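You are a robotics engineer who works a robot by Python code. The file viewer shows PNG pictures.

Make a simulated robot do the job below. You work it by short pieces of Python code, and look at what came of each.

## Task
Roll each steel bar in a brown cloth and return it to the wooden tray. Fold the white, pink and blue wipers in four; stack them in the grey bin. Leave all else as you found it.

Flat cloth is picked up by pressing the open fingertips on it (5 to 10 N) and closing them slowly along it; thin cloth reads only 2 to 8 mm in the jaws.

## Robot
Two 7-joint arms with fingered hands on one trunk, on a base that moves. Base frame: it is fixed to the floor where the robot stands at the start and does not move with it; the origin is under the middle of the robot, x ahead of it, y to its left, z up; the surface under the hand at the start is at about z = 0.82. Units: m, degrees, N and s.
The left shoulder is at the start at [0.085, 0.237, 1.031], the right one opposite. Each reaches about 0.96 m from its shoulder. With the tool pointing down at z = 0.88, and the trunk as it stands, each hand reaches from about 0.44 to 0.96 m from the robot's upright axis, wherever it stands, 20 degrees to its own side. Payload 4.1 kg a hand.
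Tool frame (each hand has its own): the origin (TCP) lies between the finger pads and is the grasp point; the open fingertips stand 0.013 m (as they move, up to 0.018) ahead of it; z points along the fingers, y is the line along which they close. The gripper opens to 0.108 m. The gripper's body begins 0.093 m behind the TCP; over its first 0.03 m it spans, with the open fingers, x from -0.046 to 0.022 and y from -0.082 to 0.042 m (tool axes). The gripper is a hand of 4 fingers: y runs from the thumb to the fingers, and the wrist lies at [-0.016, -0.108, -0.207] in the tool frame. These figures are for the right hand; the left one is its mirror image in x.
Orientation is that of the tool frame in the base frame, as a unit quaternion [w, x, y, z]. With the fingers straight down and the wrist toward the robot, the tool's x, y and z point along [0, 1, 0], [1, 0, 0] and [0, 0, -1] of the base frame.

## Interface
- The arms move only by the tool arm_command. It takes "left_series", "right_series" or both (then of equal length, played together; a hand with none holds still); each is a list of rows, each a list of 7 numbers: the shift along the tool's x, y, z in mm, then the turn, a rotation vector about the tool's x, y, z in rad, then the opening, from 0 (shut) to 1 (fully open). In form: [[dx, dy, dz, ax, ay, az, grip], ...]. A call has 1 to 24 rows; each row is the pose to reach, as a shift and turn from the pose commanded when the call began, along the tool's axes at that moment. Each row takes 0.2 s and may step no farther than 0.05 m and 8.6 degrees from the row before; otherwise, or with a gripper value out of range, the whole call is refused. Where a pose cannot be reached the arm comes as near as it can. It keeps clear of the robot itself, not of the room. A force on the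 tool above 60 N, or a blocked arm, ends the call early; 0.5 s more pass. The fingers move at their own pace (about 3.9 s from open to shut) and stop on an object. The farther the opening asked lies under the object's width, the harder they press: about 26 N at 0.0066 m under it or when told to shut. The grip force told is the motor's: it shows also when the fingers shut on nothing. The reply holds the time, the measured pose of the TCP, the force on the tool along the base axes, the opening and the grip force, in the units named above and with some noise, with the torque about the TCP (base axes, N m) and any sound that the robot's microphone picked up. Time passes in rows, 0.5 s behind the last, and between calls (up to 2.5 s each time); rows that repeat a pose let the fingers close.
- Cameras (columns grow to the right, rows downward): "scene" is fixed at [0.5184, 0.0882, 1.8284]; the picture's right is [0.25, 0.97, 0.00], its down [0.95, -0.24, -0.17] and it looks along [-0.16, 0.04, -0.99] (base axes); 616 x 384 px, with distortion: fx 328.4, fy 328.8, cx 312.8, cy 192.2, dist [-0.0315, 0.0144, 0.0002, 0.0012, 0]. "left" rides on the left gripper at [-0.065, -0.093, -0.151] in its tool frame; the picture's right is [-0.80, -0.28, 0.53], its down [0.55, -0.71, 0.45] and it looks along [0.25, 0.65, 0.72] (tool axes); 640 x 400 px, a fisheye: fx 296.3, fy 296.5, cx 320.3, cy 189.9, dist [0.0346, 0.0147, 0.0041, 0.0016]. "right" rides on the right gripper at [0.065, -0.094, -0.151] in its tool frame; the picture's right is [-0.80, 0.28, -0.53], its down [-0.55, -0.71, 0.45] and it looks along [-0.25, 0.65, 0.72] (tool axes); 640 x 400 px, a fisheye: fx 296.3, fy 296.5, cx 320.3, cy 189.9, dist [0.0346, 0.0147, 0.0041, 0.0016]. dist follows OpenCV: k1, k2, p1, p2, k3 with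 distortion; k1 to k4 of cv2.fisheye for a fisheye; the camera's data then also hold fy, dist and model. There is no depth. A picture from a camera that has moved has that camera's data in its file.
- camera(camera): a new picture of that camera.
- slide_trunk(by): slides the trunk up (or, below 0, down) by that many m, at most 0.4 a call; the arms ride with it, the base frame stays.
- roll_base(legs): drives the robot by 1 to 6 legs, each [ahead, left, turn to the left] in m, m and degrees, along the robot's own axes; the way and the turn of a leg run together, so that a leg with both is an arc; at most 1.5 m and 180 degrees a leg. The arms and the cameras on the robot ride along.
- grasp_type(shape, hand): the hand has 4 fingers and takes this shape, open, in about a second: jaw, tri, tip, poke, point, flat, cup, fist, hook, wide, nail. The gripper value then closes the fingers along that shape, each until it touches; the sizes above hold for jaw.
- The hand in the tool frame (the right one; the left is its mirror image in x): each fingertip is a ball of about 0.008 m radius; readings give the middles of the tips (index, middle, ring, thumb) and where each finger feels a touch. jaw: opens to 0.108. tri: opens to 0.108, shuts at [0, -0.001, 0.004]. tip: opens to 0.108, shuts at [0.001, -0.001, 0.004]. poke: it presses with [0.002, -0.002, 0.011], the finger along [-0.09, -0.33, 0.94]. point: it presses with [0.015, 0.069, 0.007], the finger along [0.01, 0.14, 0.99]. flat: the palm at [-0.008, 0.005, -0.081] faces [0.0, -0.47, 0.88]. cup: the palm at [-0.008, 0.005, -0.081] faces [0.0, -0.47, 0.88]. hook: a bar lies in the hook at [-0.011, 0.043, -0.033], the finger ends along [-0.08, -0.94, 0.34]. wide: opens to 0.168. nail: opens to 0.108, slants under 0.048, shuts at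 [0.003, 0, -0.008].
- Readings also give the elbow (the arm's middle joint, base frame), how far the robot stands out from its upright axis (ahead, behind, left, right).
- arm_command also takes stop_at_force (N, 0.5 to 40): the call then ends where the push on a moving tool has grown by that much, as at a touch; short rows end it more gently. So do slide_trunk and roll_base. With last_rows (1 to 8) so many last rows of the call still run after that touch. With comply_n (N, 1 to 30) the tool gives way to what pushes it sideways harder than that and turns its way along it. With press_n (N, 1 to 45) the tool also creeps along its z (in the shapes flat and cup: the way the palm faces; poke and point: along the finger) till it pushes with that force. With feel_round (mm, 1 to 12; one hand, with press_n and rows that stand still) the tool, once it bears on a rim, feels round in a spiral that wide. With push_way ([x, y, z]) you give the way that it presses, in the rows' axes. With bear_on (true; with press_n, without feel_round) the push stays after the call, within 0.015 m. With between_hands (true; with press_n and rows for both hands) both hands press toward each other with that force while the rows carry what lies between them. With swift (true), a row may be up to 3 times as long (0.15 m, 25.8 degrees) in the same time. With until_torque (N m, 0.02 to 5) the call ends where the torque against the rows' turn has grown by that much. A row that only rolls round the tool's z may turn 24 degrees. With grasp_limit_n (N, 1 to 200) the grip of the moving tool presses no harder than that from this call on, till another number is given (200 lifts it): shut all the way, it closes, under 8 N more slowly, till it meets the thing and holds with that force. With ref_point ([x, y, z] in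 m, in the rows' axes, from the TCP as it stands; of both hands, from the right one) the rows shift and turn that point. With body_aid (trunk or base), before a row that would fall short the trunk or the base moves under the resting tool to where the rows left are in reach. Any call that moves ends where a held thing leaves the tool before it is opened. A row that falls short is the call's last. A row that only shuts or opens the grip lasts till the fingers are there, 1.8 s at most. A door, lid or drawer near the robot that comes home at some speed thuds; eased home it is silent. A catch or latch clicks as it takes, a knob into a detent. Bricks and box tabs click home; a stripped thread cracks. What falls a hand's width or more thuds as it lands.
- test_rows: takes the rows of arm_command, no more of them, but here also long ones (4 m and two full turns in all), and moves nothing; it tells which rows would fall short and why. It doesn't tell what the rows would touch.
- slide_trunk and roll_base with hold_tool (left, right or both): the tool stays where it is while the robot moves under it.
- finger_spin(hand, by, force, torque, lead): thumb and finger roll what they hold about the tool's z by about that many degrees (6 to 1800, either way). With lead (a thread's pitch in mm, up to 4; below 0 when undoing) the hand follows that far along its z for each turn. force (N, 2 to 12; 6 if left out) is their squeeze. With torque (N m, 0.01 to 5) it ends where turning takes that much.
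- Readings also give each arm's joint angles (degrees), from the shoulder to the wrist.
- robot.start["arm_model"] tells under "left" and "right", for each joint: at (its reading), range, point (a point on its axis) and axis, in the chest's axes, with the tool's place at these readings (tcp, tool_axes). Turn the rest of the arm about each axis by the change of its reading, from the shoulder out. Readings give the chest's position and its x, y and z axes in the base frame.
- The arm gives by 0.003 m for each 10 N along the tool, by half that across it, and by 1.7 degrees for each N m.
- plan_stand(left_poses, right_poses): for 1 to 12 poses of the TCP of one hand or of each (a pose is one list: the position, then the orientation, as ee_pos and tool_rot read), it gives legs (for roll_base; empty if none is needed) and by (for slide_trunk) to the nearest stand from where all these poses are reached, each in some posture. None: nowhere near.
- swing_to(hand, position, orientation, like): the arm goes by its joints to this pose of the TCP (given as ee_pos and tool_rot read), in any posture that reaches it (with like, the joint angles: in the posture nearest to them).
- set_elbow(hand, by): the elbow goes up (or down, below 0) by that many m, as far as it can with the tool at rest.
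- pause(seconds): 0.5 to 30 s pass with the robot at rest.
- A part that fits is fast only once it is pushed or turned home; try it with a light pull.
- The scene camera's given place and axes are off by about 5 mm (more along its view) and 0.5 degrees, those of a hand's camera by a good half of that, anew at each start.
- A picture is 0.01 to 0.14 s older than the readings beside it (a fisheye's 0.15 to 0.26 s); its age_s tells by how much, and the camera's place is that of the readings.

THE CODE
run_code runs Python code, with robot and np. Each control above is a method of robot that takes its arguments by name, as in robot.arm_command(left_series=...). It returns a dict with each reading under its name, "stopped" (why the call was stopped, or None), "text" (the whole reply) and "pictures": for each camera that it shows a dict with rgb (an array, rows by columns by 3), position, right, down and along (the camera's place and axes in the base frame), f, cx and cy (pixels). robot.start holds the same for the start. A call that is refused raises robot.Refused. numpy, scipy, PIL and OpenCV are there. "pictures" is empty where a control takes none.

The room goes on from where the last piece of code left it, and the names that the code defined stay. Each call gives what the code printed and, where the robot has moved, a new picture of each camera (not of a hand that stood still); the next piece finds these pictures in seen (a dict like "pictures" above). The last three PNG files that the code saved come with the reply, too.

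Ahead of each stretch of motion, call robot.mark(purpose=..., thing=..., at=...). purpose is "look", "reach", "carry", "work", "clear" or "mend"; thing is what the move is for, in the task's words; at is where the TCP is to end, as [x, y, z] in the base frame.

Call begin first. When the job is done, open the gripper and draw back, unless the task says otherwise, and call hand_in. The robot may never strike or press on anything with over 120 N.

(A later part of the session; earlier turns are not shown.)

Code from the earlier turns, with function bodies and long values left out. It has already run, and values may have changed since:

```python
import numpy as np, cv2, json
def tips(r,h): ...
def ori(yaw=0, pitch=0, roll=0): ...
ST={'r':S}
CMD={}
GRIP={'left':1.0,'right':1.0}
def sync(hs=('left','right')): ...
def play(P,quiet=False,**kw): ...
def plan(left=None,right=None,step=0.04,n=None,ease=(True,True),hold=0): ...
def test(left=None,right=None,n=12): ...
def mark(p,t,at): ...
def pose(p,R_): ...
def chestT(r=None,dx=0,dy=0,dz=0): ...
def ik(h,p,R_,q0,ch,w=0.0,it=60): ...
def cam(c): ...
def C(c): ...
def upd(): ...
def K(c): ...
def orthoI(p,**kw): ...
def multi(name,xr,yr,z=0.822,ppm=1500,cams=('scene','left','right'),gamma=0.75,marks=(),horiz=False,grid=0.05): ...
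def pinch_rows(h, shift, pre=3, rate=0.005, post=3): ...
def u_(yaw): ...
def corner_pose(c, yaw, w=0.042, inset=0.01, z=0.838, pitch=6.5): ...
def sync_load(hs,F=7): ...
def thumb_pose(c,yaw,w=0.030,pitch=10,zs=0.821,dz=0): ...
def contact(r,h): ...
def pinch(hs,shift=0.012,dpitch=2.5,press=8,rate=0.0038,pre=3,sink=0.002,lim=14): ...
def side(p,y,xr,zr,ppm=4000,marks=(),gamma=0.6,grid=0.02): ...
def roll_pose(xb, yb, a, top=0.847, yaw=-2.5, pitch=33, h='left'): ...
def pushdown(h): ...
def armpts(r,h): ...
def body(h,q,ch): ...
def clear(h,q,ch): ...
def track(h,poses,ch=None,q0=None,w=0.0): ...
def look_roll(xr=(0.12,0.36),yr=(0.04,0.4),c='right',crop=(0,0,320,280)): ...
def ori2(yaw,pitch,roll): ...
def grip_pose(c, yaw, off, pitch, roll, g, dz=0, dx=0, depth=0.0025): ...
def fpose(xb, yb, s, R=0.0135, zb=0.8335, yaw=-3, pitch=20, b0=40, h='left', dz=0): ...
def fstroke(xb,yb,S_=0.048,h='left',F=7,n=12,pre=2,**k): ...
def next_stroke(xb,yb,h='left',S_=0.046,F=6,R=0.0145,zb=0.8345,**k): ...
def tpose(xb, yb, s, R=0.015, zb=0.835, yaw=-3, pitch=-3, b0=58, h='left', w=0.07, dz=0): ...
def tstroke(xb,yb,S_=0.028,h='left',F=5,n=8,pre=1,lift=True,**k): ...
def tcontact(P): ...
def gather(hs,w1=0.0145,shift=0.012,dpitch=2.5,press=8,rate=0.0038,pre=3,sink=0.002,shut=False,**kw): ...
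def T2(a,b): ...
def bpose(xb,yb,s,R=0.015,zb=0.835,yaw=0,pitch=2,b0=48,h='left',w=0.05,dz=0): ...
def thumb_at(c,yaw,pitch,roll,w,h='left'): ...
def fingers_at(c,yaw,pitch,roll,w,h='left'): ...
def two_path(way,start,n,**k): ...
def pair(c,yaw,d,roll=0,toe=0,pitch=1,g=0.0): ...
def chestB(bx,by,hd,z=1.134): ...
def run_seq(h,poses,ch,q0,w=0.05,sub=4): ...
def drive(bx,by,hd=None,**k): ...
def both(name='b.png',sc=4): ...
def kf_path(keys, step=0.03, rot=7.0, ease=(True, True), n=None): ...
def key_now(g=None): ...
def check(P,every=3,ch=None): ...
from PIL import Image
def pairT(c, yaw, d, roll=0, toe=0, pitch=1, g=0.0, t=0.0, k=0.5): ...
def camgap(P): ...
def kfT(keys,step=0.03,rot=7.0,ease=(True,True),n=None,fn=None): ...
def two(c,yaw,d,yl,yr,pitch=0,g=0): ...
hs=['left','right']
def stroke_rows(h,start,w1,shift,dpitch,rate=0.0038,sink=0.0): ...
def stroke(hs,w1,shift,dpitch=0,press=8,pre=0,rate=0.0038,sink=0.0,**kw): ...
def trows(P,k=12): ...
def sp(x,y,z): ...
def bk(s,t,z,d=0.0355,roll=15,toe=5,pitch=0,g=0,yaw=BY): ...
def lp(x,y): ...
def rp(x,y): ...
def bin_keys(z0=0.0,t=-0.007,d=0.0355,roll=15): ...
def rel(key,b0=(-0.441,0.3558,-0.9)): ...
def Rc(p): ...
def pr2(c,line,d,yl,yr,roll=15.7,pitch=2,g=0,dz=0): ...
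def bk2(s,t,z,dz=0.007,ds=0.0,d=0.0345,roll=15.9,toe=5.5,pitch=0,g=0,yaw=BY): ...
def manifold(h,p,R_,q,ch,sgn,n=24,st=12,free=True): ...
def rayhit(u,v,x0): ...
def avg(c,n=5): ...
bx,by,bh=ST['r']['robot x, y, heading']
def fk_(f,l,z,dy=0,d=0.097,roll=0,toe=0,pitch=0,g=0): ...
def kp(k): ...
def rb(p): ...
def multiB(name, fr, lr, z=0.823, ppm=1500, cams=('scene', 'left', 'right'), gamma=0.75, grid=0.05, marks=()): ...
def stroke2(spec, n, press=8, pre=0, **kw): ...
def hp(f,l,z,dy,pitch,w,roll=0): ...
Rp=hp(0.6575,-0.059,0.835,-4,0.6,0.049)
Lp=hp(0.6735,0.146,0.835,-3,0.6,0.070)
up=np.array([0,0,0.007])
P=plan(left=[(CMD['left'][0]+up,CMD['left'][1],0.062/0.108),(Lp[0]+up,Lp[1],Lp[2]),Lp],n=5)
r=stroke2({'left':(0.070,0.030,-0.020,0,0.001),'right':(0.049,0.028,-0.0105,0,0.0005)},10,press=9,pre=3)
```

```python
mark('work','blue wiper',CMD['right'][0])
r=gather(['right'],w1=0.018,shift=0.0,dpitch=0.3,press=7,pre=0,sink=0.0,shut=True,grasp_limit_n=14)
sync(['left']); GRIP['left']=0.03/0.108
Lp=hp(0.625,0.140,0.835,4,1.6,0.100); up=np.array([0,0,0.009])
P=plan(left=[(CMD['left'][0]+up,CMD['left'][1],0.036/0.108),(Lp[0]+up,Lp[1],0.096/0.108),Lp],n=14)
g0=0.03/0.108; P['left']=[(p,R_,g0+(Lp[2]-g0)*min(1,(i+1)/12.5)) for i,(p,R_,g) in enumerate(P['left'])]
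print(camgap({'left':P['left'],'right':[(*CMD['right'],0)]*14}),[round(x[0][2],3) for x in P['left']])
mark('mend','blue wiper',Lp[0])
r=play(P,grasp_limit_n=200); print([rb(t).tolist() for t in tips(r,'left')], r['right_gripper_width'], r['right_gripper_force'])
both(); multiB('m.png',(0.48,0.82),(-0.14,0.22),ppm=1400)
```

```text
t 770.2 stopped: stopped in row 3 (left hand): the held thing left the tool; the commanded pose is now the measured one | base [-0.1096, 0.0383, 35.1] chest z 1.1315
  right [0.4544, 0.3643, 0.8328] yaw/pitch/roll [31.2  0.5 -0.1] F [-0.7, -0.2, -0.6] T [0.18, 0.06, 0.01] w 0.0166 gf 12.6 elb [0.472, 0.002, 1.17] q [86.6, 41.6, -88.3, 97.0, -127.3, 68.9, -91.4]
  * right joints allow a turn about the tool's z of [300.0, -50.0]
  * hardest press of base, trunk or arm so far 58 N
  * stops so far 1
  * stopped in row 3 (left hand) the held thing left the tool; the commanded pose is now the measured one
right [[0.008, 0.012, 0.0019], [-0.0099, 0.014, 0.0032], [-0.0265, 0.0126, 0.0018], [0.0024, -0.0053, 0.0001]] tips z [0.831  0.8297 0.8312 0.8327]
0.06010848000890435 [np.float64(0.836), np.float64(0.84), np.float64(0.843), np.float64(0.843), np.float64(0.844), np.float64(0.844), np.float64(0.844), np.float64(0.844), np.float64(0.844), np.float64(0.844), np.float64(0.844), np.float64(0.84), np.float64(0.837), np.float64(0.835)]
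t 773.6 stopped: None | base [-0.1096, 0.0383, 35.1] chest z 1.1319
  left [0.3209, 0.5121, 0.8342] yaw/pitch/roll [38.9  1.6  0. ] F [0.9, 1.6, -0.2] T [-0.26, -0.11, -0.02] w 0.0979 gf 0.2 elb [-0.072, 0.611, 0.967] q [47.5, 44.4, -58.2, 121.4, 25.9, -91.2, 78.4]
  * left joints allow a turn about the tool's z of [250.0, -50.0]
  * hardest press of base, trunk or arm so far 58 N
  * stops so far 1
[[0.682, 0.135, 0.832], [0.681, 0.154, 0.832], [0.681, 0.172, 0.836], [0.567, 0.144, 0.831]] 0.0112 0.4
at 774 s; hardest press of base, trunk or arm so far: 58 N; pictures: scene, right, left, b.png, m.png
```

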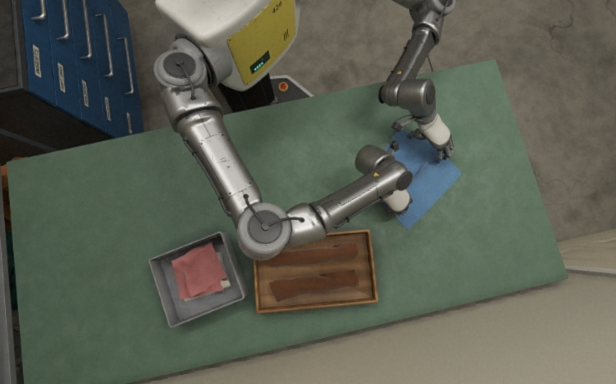

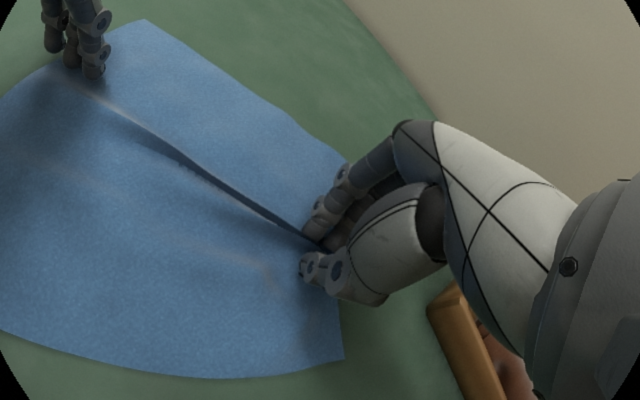

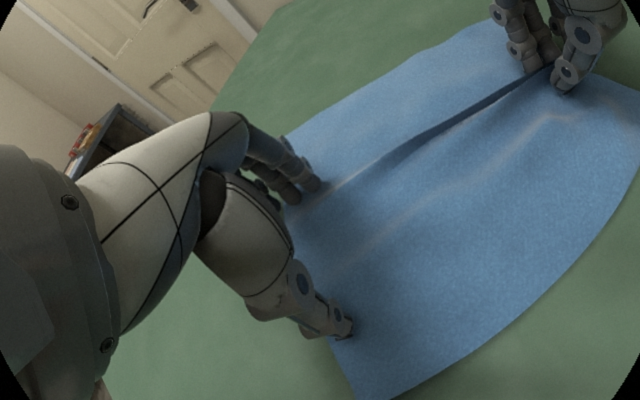

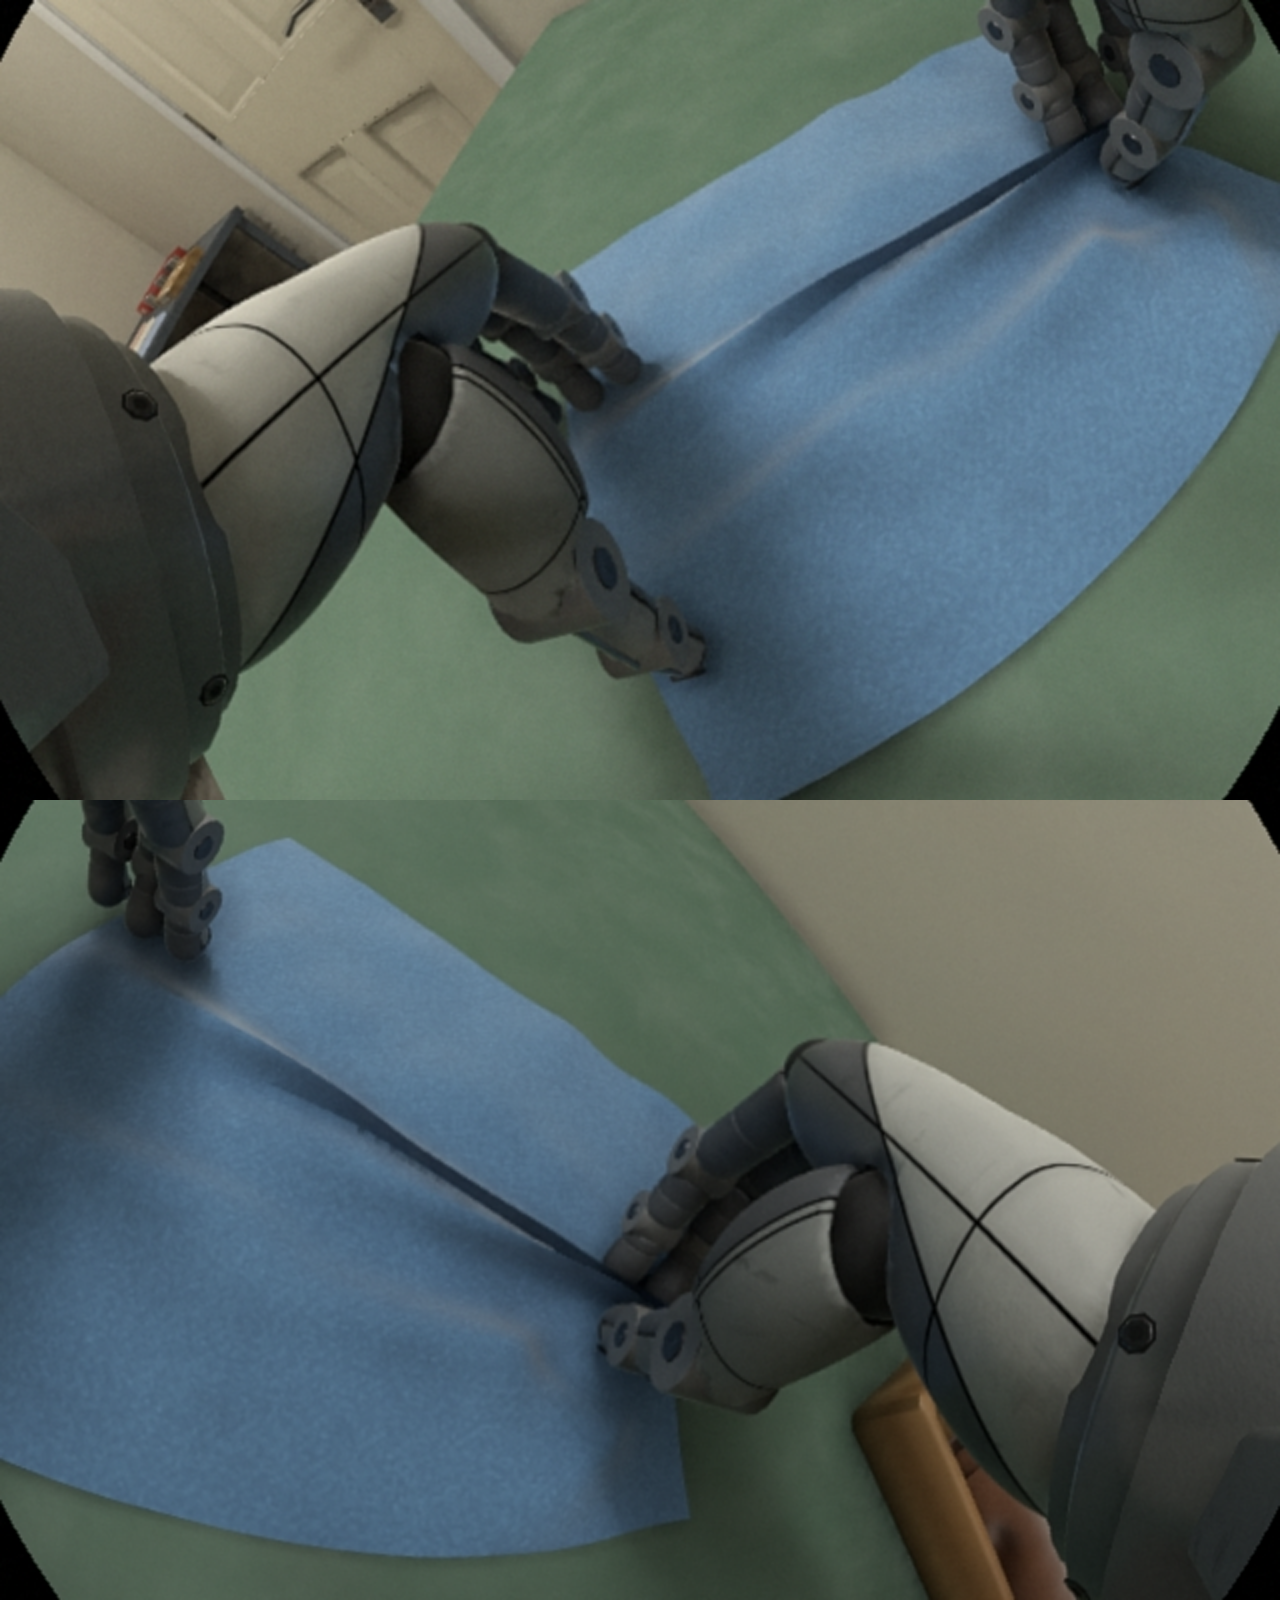

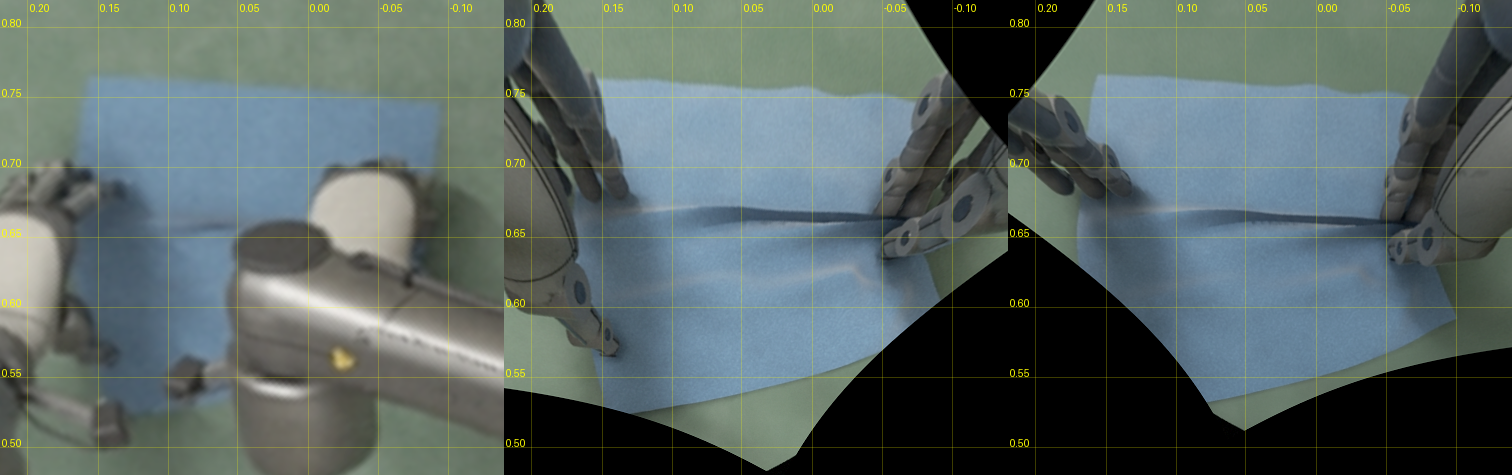

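```python
both('b.png')
multiB('m.png',(0.45,0.85),(-0.17,0.25),ppm=1300)
Image.fromarray(np.array(K('scene')['rgb'])).resize((1232,768),Image.LANCZOS).save('s.png')
print(ST['r']['text'])
```

```text
t: 773.6
left_ee_pos: [0.3209, 0.5121, 0.8342]
left_tool_rot: [0.006, 0.431, 0.902, 0.013]
left_contact_force: [0.9, 1.6, -0.2]
left_torque: [-0.26, -0.11, -0.02]
left_gripper_width: 0.0979
left_gripper_force: 0.2
left_shape: jaw
left_fingertips: [[-0.009, 0.0572, 0.0037], [0.0102, 0.0567, 0.0034], [0.0278, 0.0585, 0.0003], [0.0073, -0.0571, 0.0019]]
left_joint angles: [47.5, 44.4, -58.2, 121.4, 25.9, -91.2, 78.4]
left_elbow: [-0.072, 0.611, 0.967]
right_ee_pos: [0.4543, 0.3642, 0.8339]
right_tool_rot: [0.002, 0.491, 0.871, 0.004]
right_contact_force: [-0.2, 0.3, 2.1]
right_torque: [0.16, 0.0, -0.02]
right_gripper_width: 0.0112
right_gripper_force: 0.4
right_shape: jaw
right_fingertips: [[0.0076, 0.0122, 0.0045], [-0.0096, 0.014, 0.0036], [-0.0282, 0.009, 0.0008], [0.0012, -0.0101, 0.0027]]
right_joint angles: [86.6, 41.6, -88.3, 97.0, -127.3, 68.9, -91.4]
right_elbow: [0.472, 0.002, 1.17]
left joints allow a turn about the tool's z of: [250.0, -50.0]
trunk travel left (down, up): [-0.639, 0.301]
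robot x, y, heading: [-0.1096, 0.0383, 35.1]
stands out: [0.7, 0.29, 0.52, 0.44]
chest position: [-0.1033, 0.0424, 1.1319]
chest axes: [[0.8183, 0.5748, -0.0043], [-0.5748, 0.8183, -0.0004], [0.0033, 0.0028, 1.0]]
hardest press of base, trunk or arm so far: 58 N
stops so far: 1
at 774 s; hardest press of base, trunk or arm so far: 58 N; pictures: b.png, m.png, s.png
```

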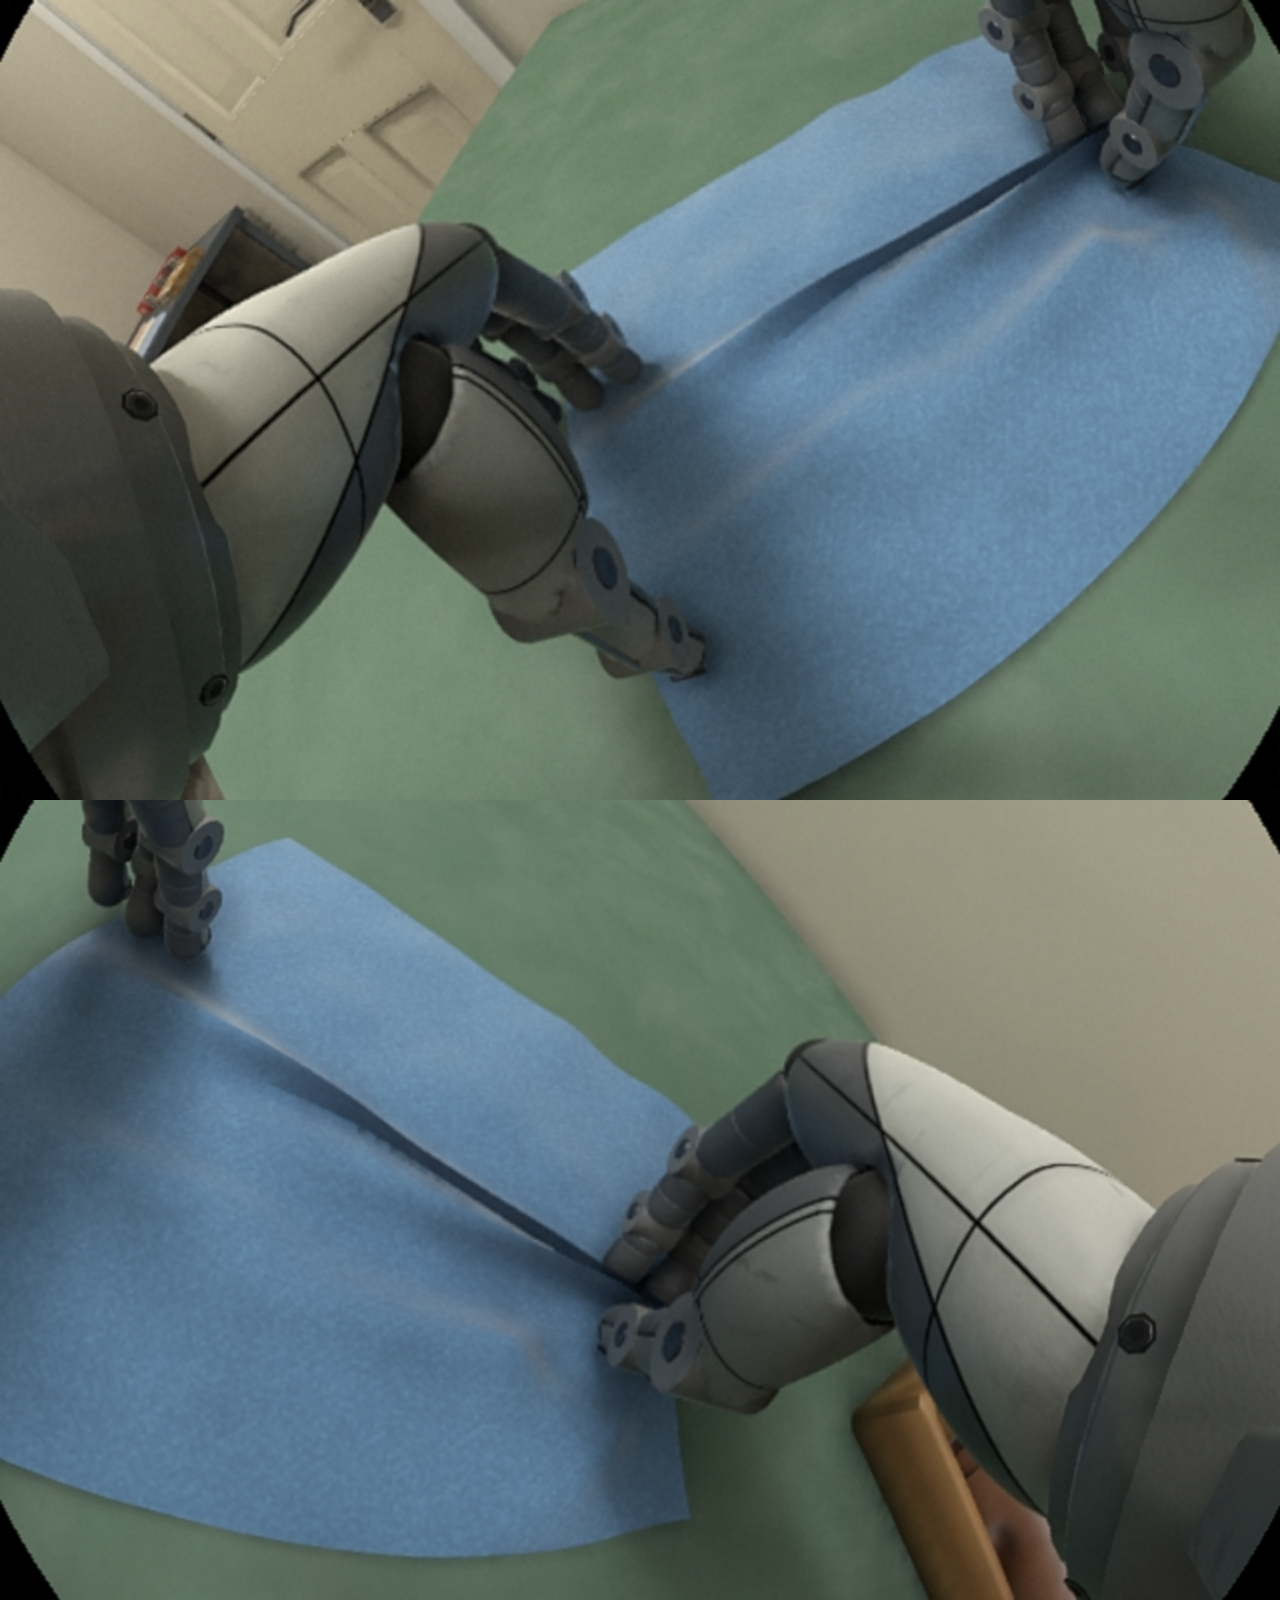

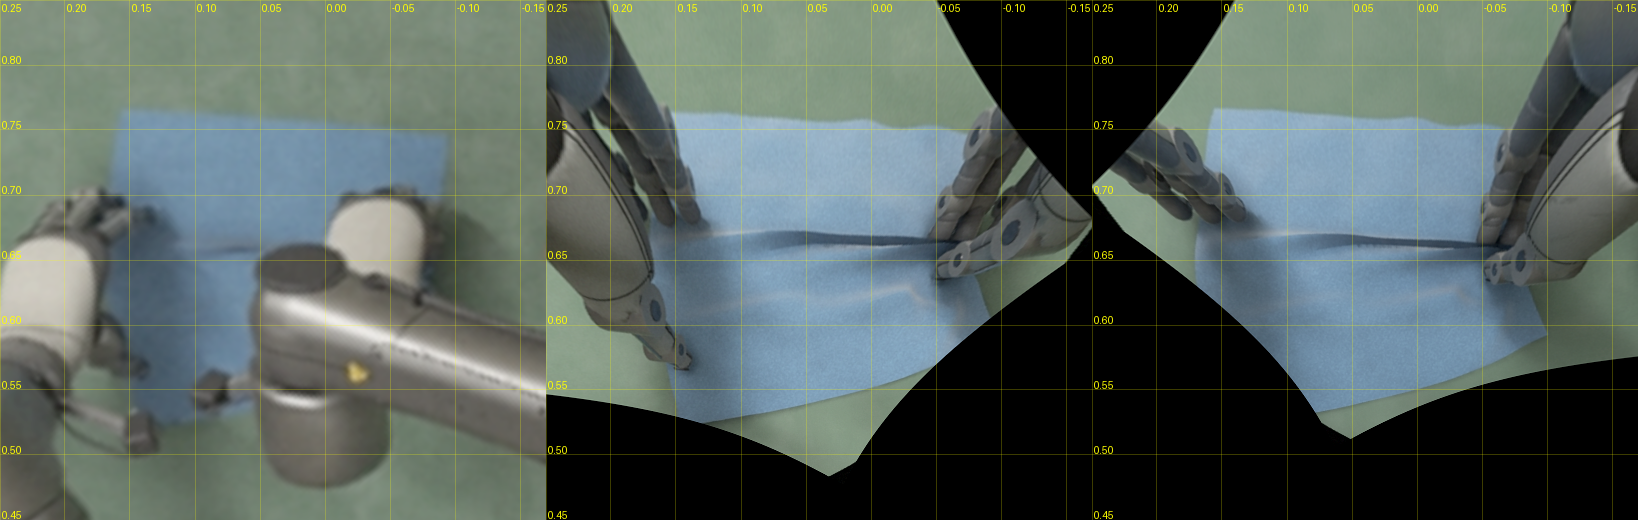

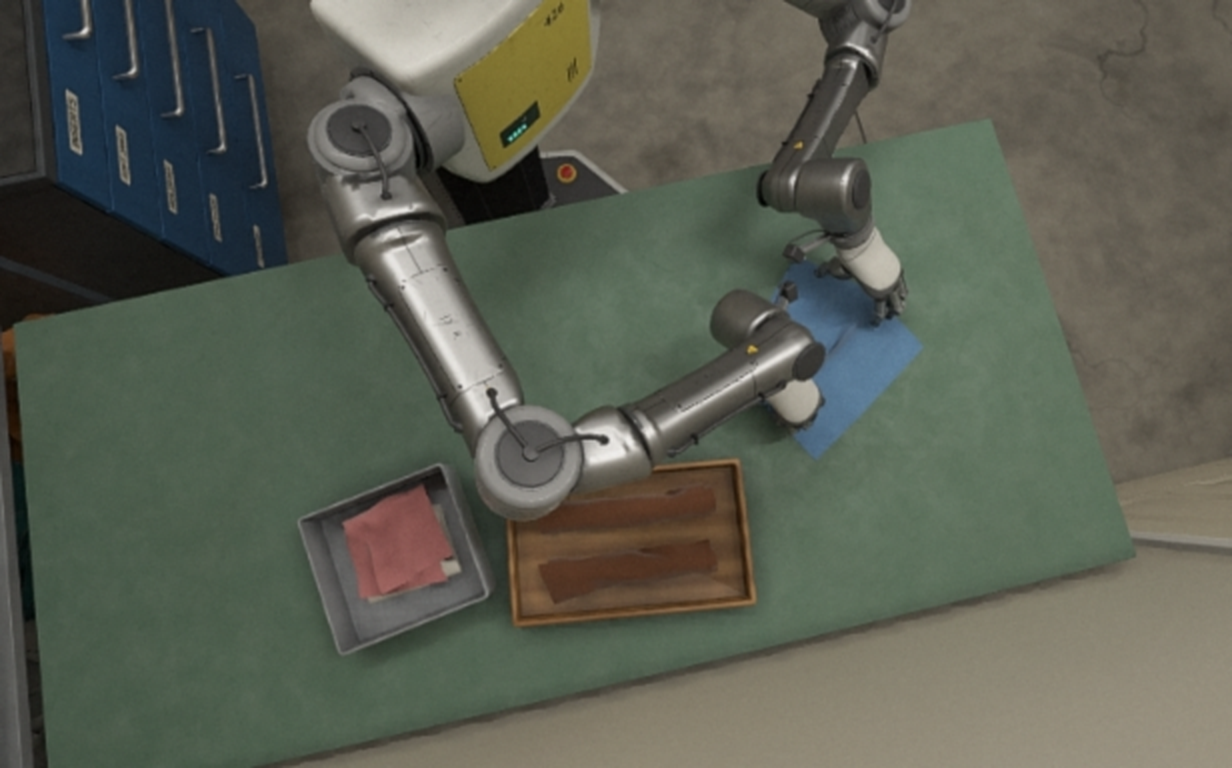

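```python
GRIP['right']=0.0135/0.108
mark('work','blue wiper',CMD['right'][0])
r=gather(['right'],w1=0.018,shift=0,dpitch=0.3,press=7,pre=1,sink=0,shut=True,grasp_limit_n=14)
```

```text
t 775.3 stopped: None | base [-0.1096, 0.0383, 35.1] chest z 1.1319
  right [0.454, 0.3642, 0.8351] yaw/pitch/roll [31.3  1.2  0. ] F [-0.7, -0.7, 6.6] T [0.06, 0.05, -0.03] w 0.0 gf 13.9 elb [0.472, 0.002, 1.171] q [86.7, 41.7, -88.3, 97.5, -128.0, 69.1, -90.8]
  * left_mean force [0.92, 1.49, -0.08]
  * right_mean force [0.43, 0.57, 7.84]
  * right joints allow a turn about the tool's z of [300.0, -50.0]
  * hardest press of base, trunk or arm so far 58 N
  * stops so far 1
right [[0.0097, 0.007, 0.0046], [-0.0099, 0.0063, 0.0047], [-0.0276, 0.0018, 0.0009], [0.0011, -0.0092, 0.0042]] tips z [0.8306 0.8305 0.8342 0.8307]
at 775 s; hardest press of base, trunk or arm so far: 58 N; pictures: scene, right
```

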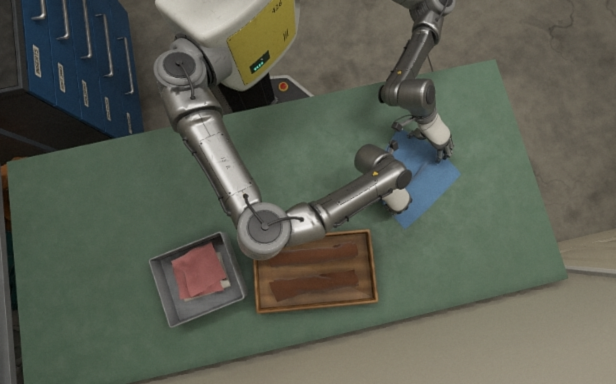

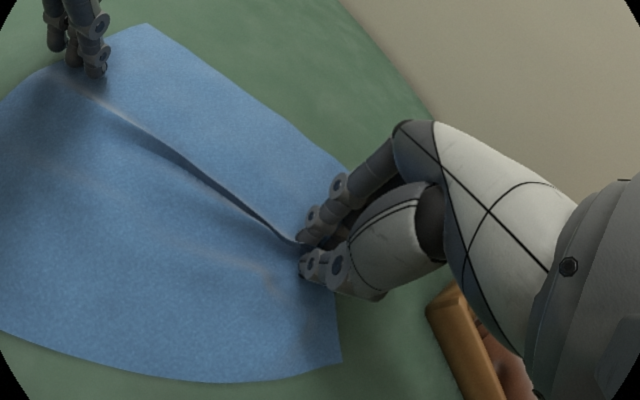

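```python
avg('left',4); avg('right',4)
a=Image.fromarray(np.array(K('right')['rgb'])).crop((230,170,410,320)).resize((900,750),Image.LANCZOS)
b=Image.fromarray(np.array(K('left')['rgb'])).crop((460,0,640,150)).resize((900,750),Image.LANCZOS)
im=np.hstack([np.array(a),np.array(b)]).astype(float)/255
Image.fromarray((im**0.6*255).astype(np.uint8)).save('z.png')
print(ST['r']['text'])
```

```text
t: 775.3
left_ee_pos: [0.3207, 0.5117, 0.8347]
left_tool_rot: [0.006, 0.431, 0.902, 0.013]
left_contact_force: [0.9, 1.5, -0.1]
left_mean force: [0.92, 1.49, -0.08]
left_torque: [-0.26, -0.1, 0.0]
left_gripper_width: 0.0982
left_gripper_force: 0.1
left_shape: jaw
left_fingertips: [[-0.0089, 0.0566, 0.0051], [0.0102, 0.0567, 0.0034], [0.0278, 0.0585, 0.0003], [0.0073, -0.0571, 0.0019]]
left_joint angles: [47.5, 44.4, -58.2, 121.4, 26.0, -91.2, 78.4]
left_elbow: [-0.072, 0.611, 0.967]
right_ee_pos: [0.454, 0.3642, 0.8351]
right_tool_rot: [0.005, 0.49, 0.872, 0.009]
right_contact_force: [-0.7, -0.7, 6.6]
right_mean force: [0.43, 0.57, 7.84]
right_torque: [0.06, 0.05, -0.03]
right_gripper_width: 0.0
right_gripper_force: 13.9
right_shape: jaw
right_fingertips: [[0.0097, 0.007, 0.0046], [-0.0099, 0.0063, 0.0047], [-0.0276, 0.0018, 0.0009], [0.0011, -0.0092, 0.0042]]
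right_joint angles: [86.7, 41.7, -88.3, 97.5, -128.0, 69.1, -90.8]
right_elbow: [0.472, 0.002, 1.171]
right joints allow a turn about the tool's z of: [300.0, -50.0]
trunk travel left (down, up): [-0.639, 0.301]
robot x, y, heading: [-0.1096, 0.0383, 35.1]
stands out: [0.7, 0.29, 0.52, 0.44]
chest position: [-0.1037, 0.042, 1.1319]
chest axes: [[0.8183, 0.5747, -0.0038], [-0.5747, 0.8183, -0.0005], [0.0028, 0.0026, 1.0]]
hardest press of base, trunk or arm so far: 58 N
stops so far: 1
at 775 s; hardest press of base, trunk or arm so far: 58 N; pictures: z.png
```

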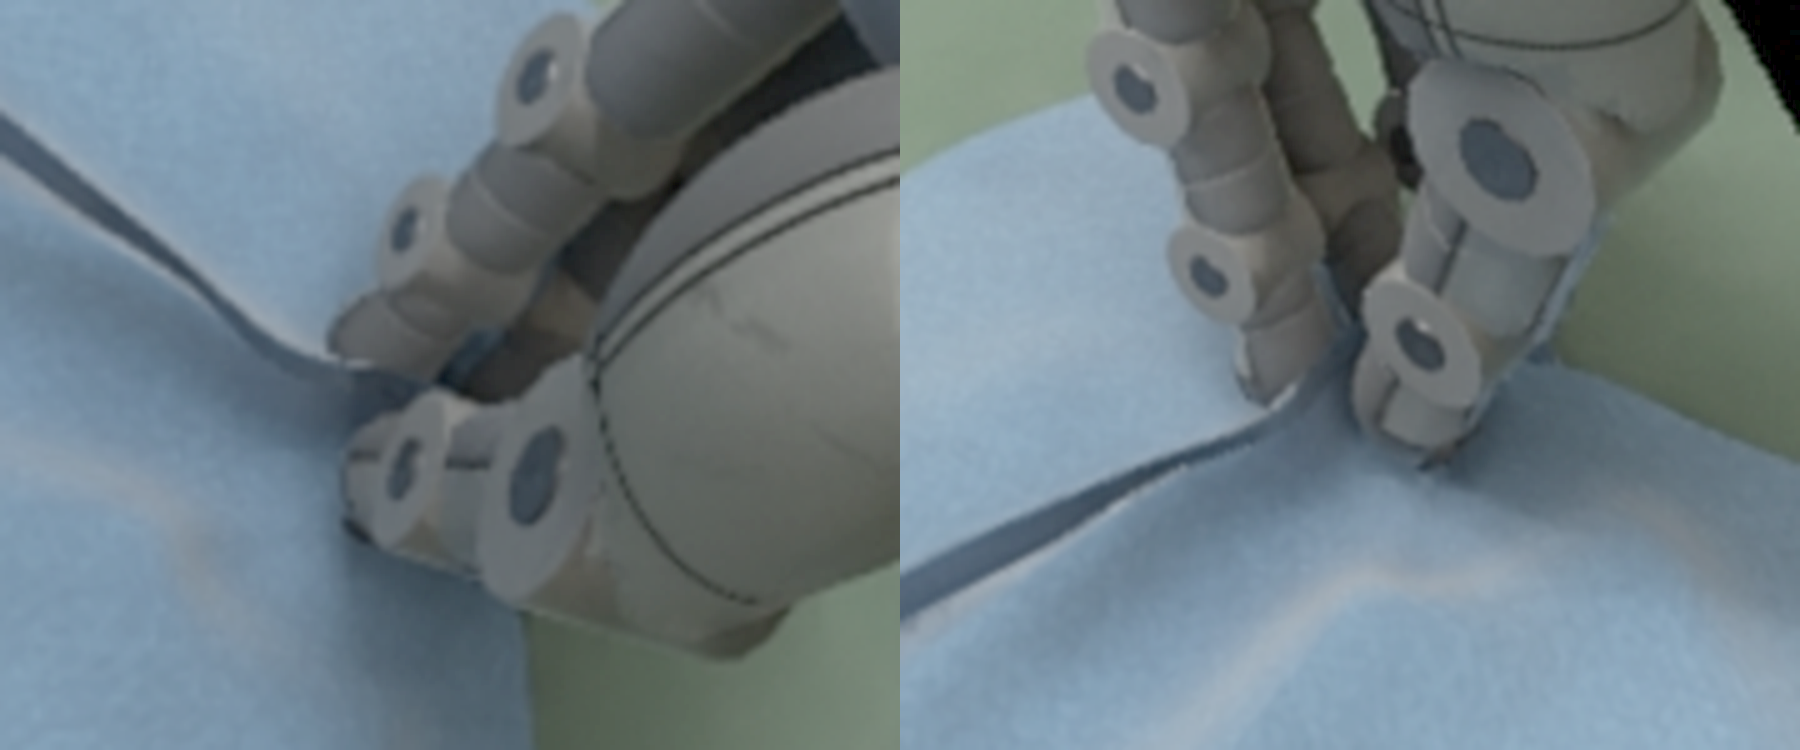

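```python
p,R_=CMD['left']; mark('work','blue wiper',p-u_(39)*0.0275)
r=stroke2({'left':(0.100,0.050,-0.025,-0.3,0.001)},13,press=9,pre=3)
both('b.png'); multiB('m.png',(0.45,0.85),(-0.17,0.25),ppm=1300)
```

```text
t 779.0 stopped: None | base [-0.1096, 0.0383, 35.1] chest z 1.1318
  left [0.302, 0.4964, 0.8302] yaw/pitch/roll [38.9  1.4  0. ] F [1.4, 2.3, 3.1] T [-0.28, -0.14, -0.01] w 0.0314 gf 8.6 elb [-0.081, 0.609, 0.959] q [45.6, 44.5, -58.6, 125.1, 24.4, -93.6, 80.0]
  * left joints allow a turn about the tool's z of [250.0, -50.0]
  * hardest press of base, trunk or arm so far 58 N
  * stops so far 1
left [[0.615, 0.132, 0.83], [0.62, 0.149, 0.829], [0.622, 0.167, 0.831], [0.595, 0.136, 0.833]]
at 780 s; hardest press of base, trunk or arm so far: 58 N; pictures: scene, left, b.png, m.png
```

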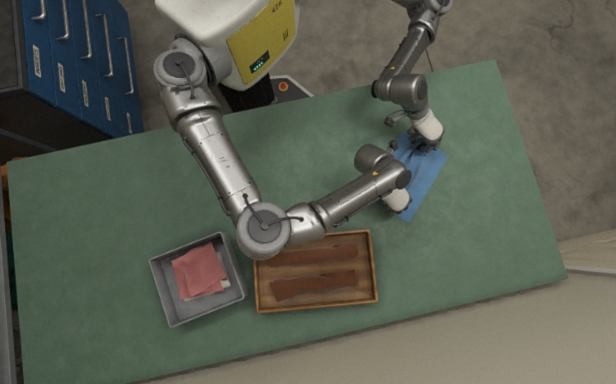

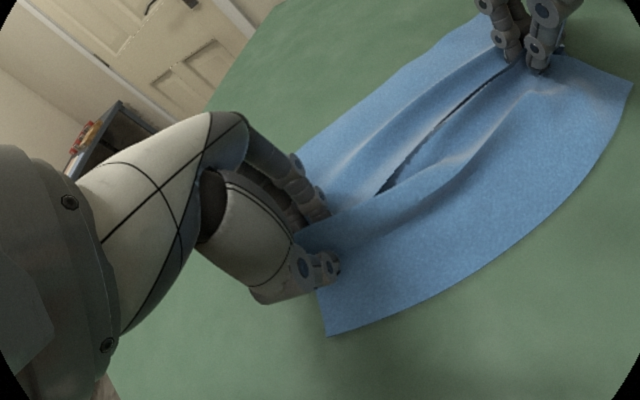

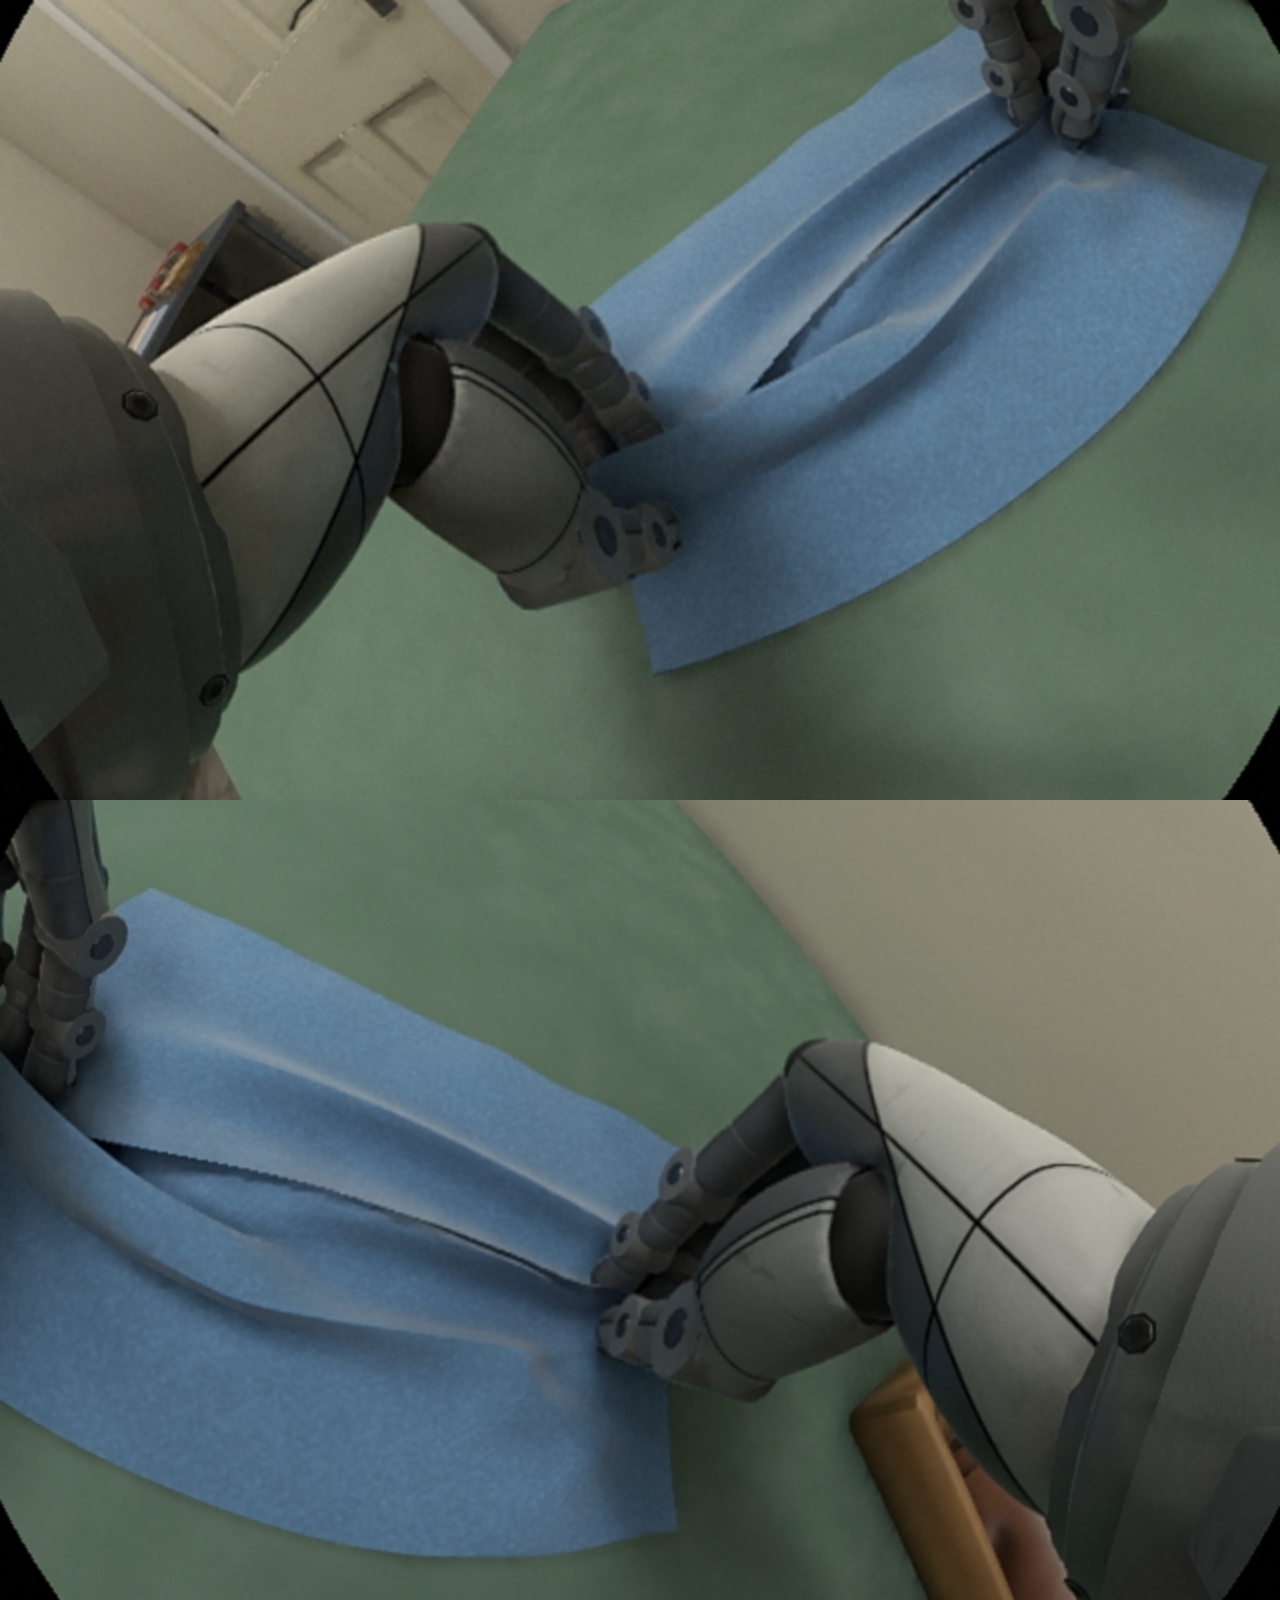

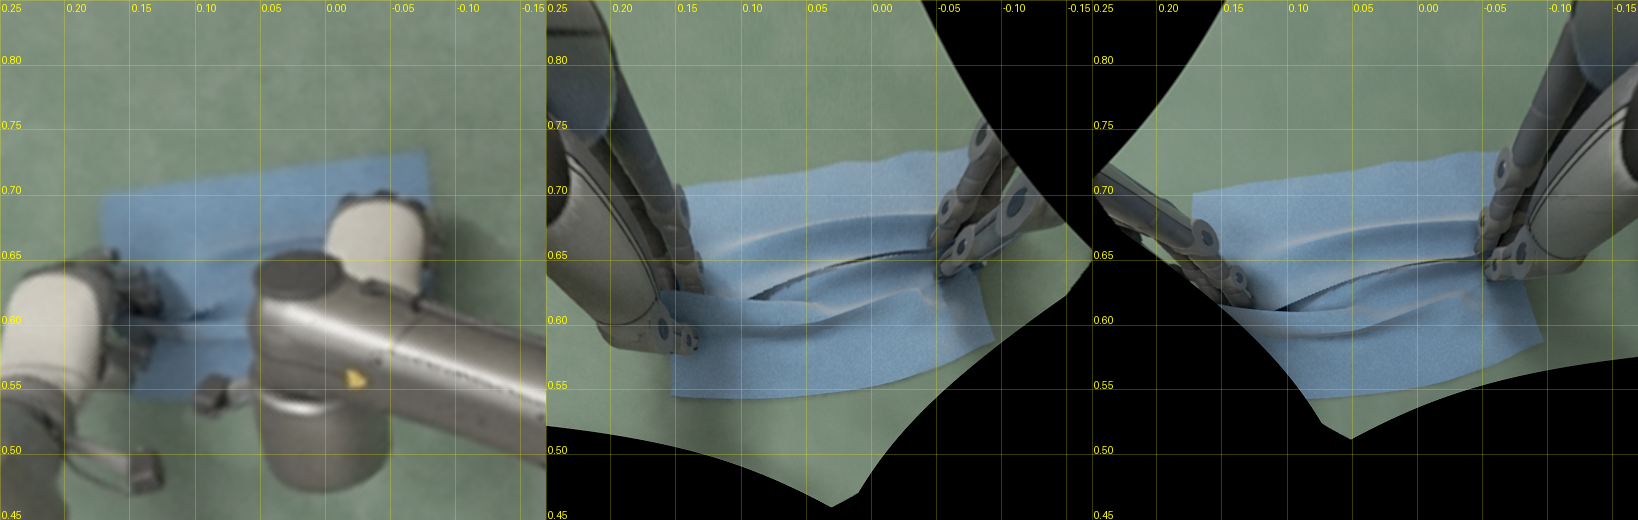

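```python
p,R_=CMD['left']; mark('work','blue wiper',p-u_(39)*0.011)
r=stroke2({'left':(0.050,0.072,-0.011,1.0,-0.002)},6,press=6,pre=0)
both('b.png'); multiB('m.png',(0.45,0.85),(-0.17,0.25),ppm=1300)
```

```text
t 781.5 stopped: None | base [-0.1096, 0.0383, 35.1] chest z 1.1319
  left [0.2932, 0.489, 0.8335] yaw/pitch/roll [38.9  2.  -0.2] F [1.3, 1.9, 4.6] T [-0.27, 0.09, -0.06] w 0.071 gf 0.1 elb [-0.086, 0.609, 0.956] q [44.8, 44.8, -58.6, 127.5, 23.3, -94.9, 80.8]
  * left joints allow a turn about the tool's z of [240.0, -50.0]
  * hardest press of base, trunk or arm so far 58 N
  * stops so far 1
left [[0.628, 0.13, 0.832], [0.627, 0.15, 0.83], [0.626, 0.168, 0.834], [0.541, 0.139, 0.83]]
at 783 s; hardest press of base, trunk or arm so far: 58 N; pictures: scene, left, b.png, m.png
```

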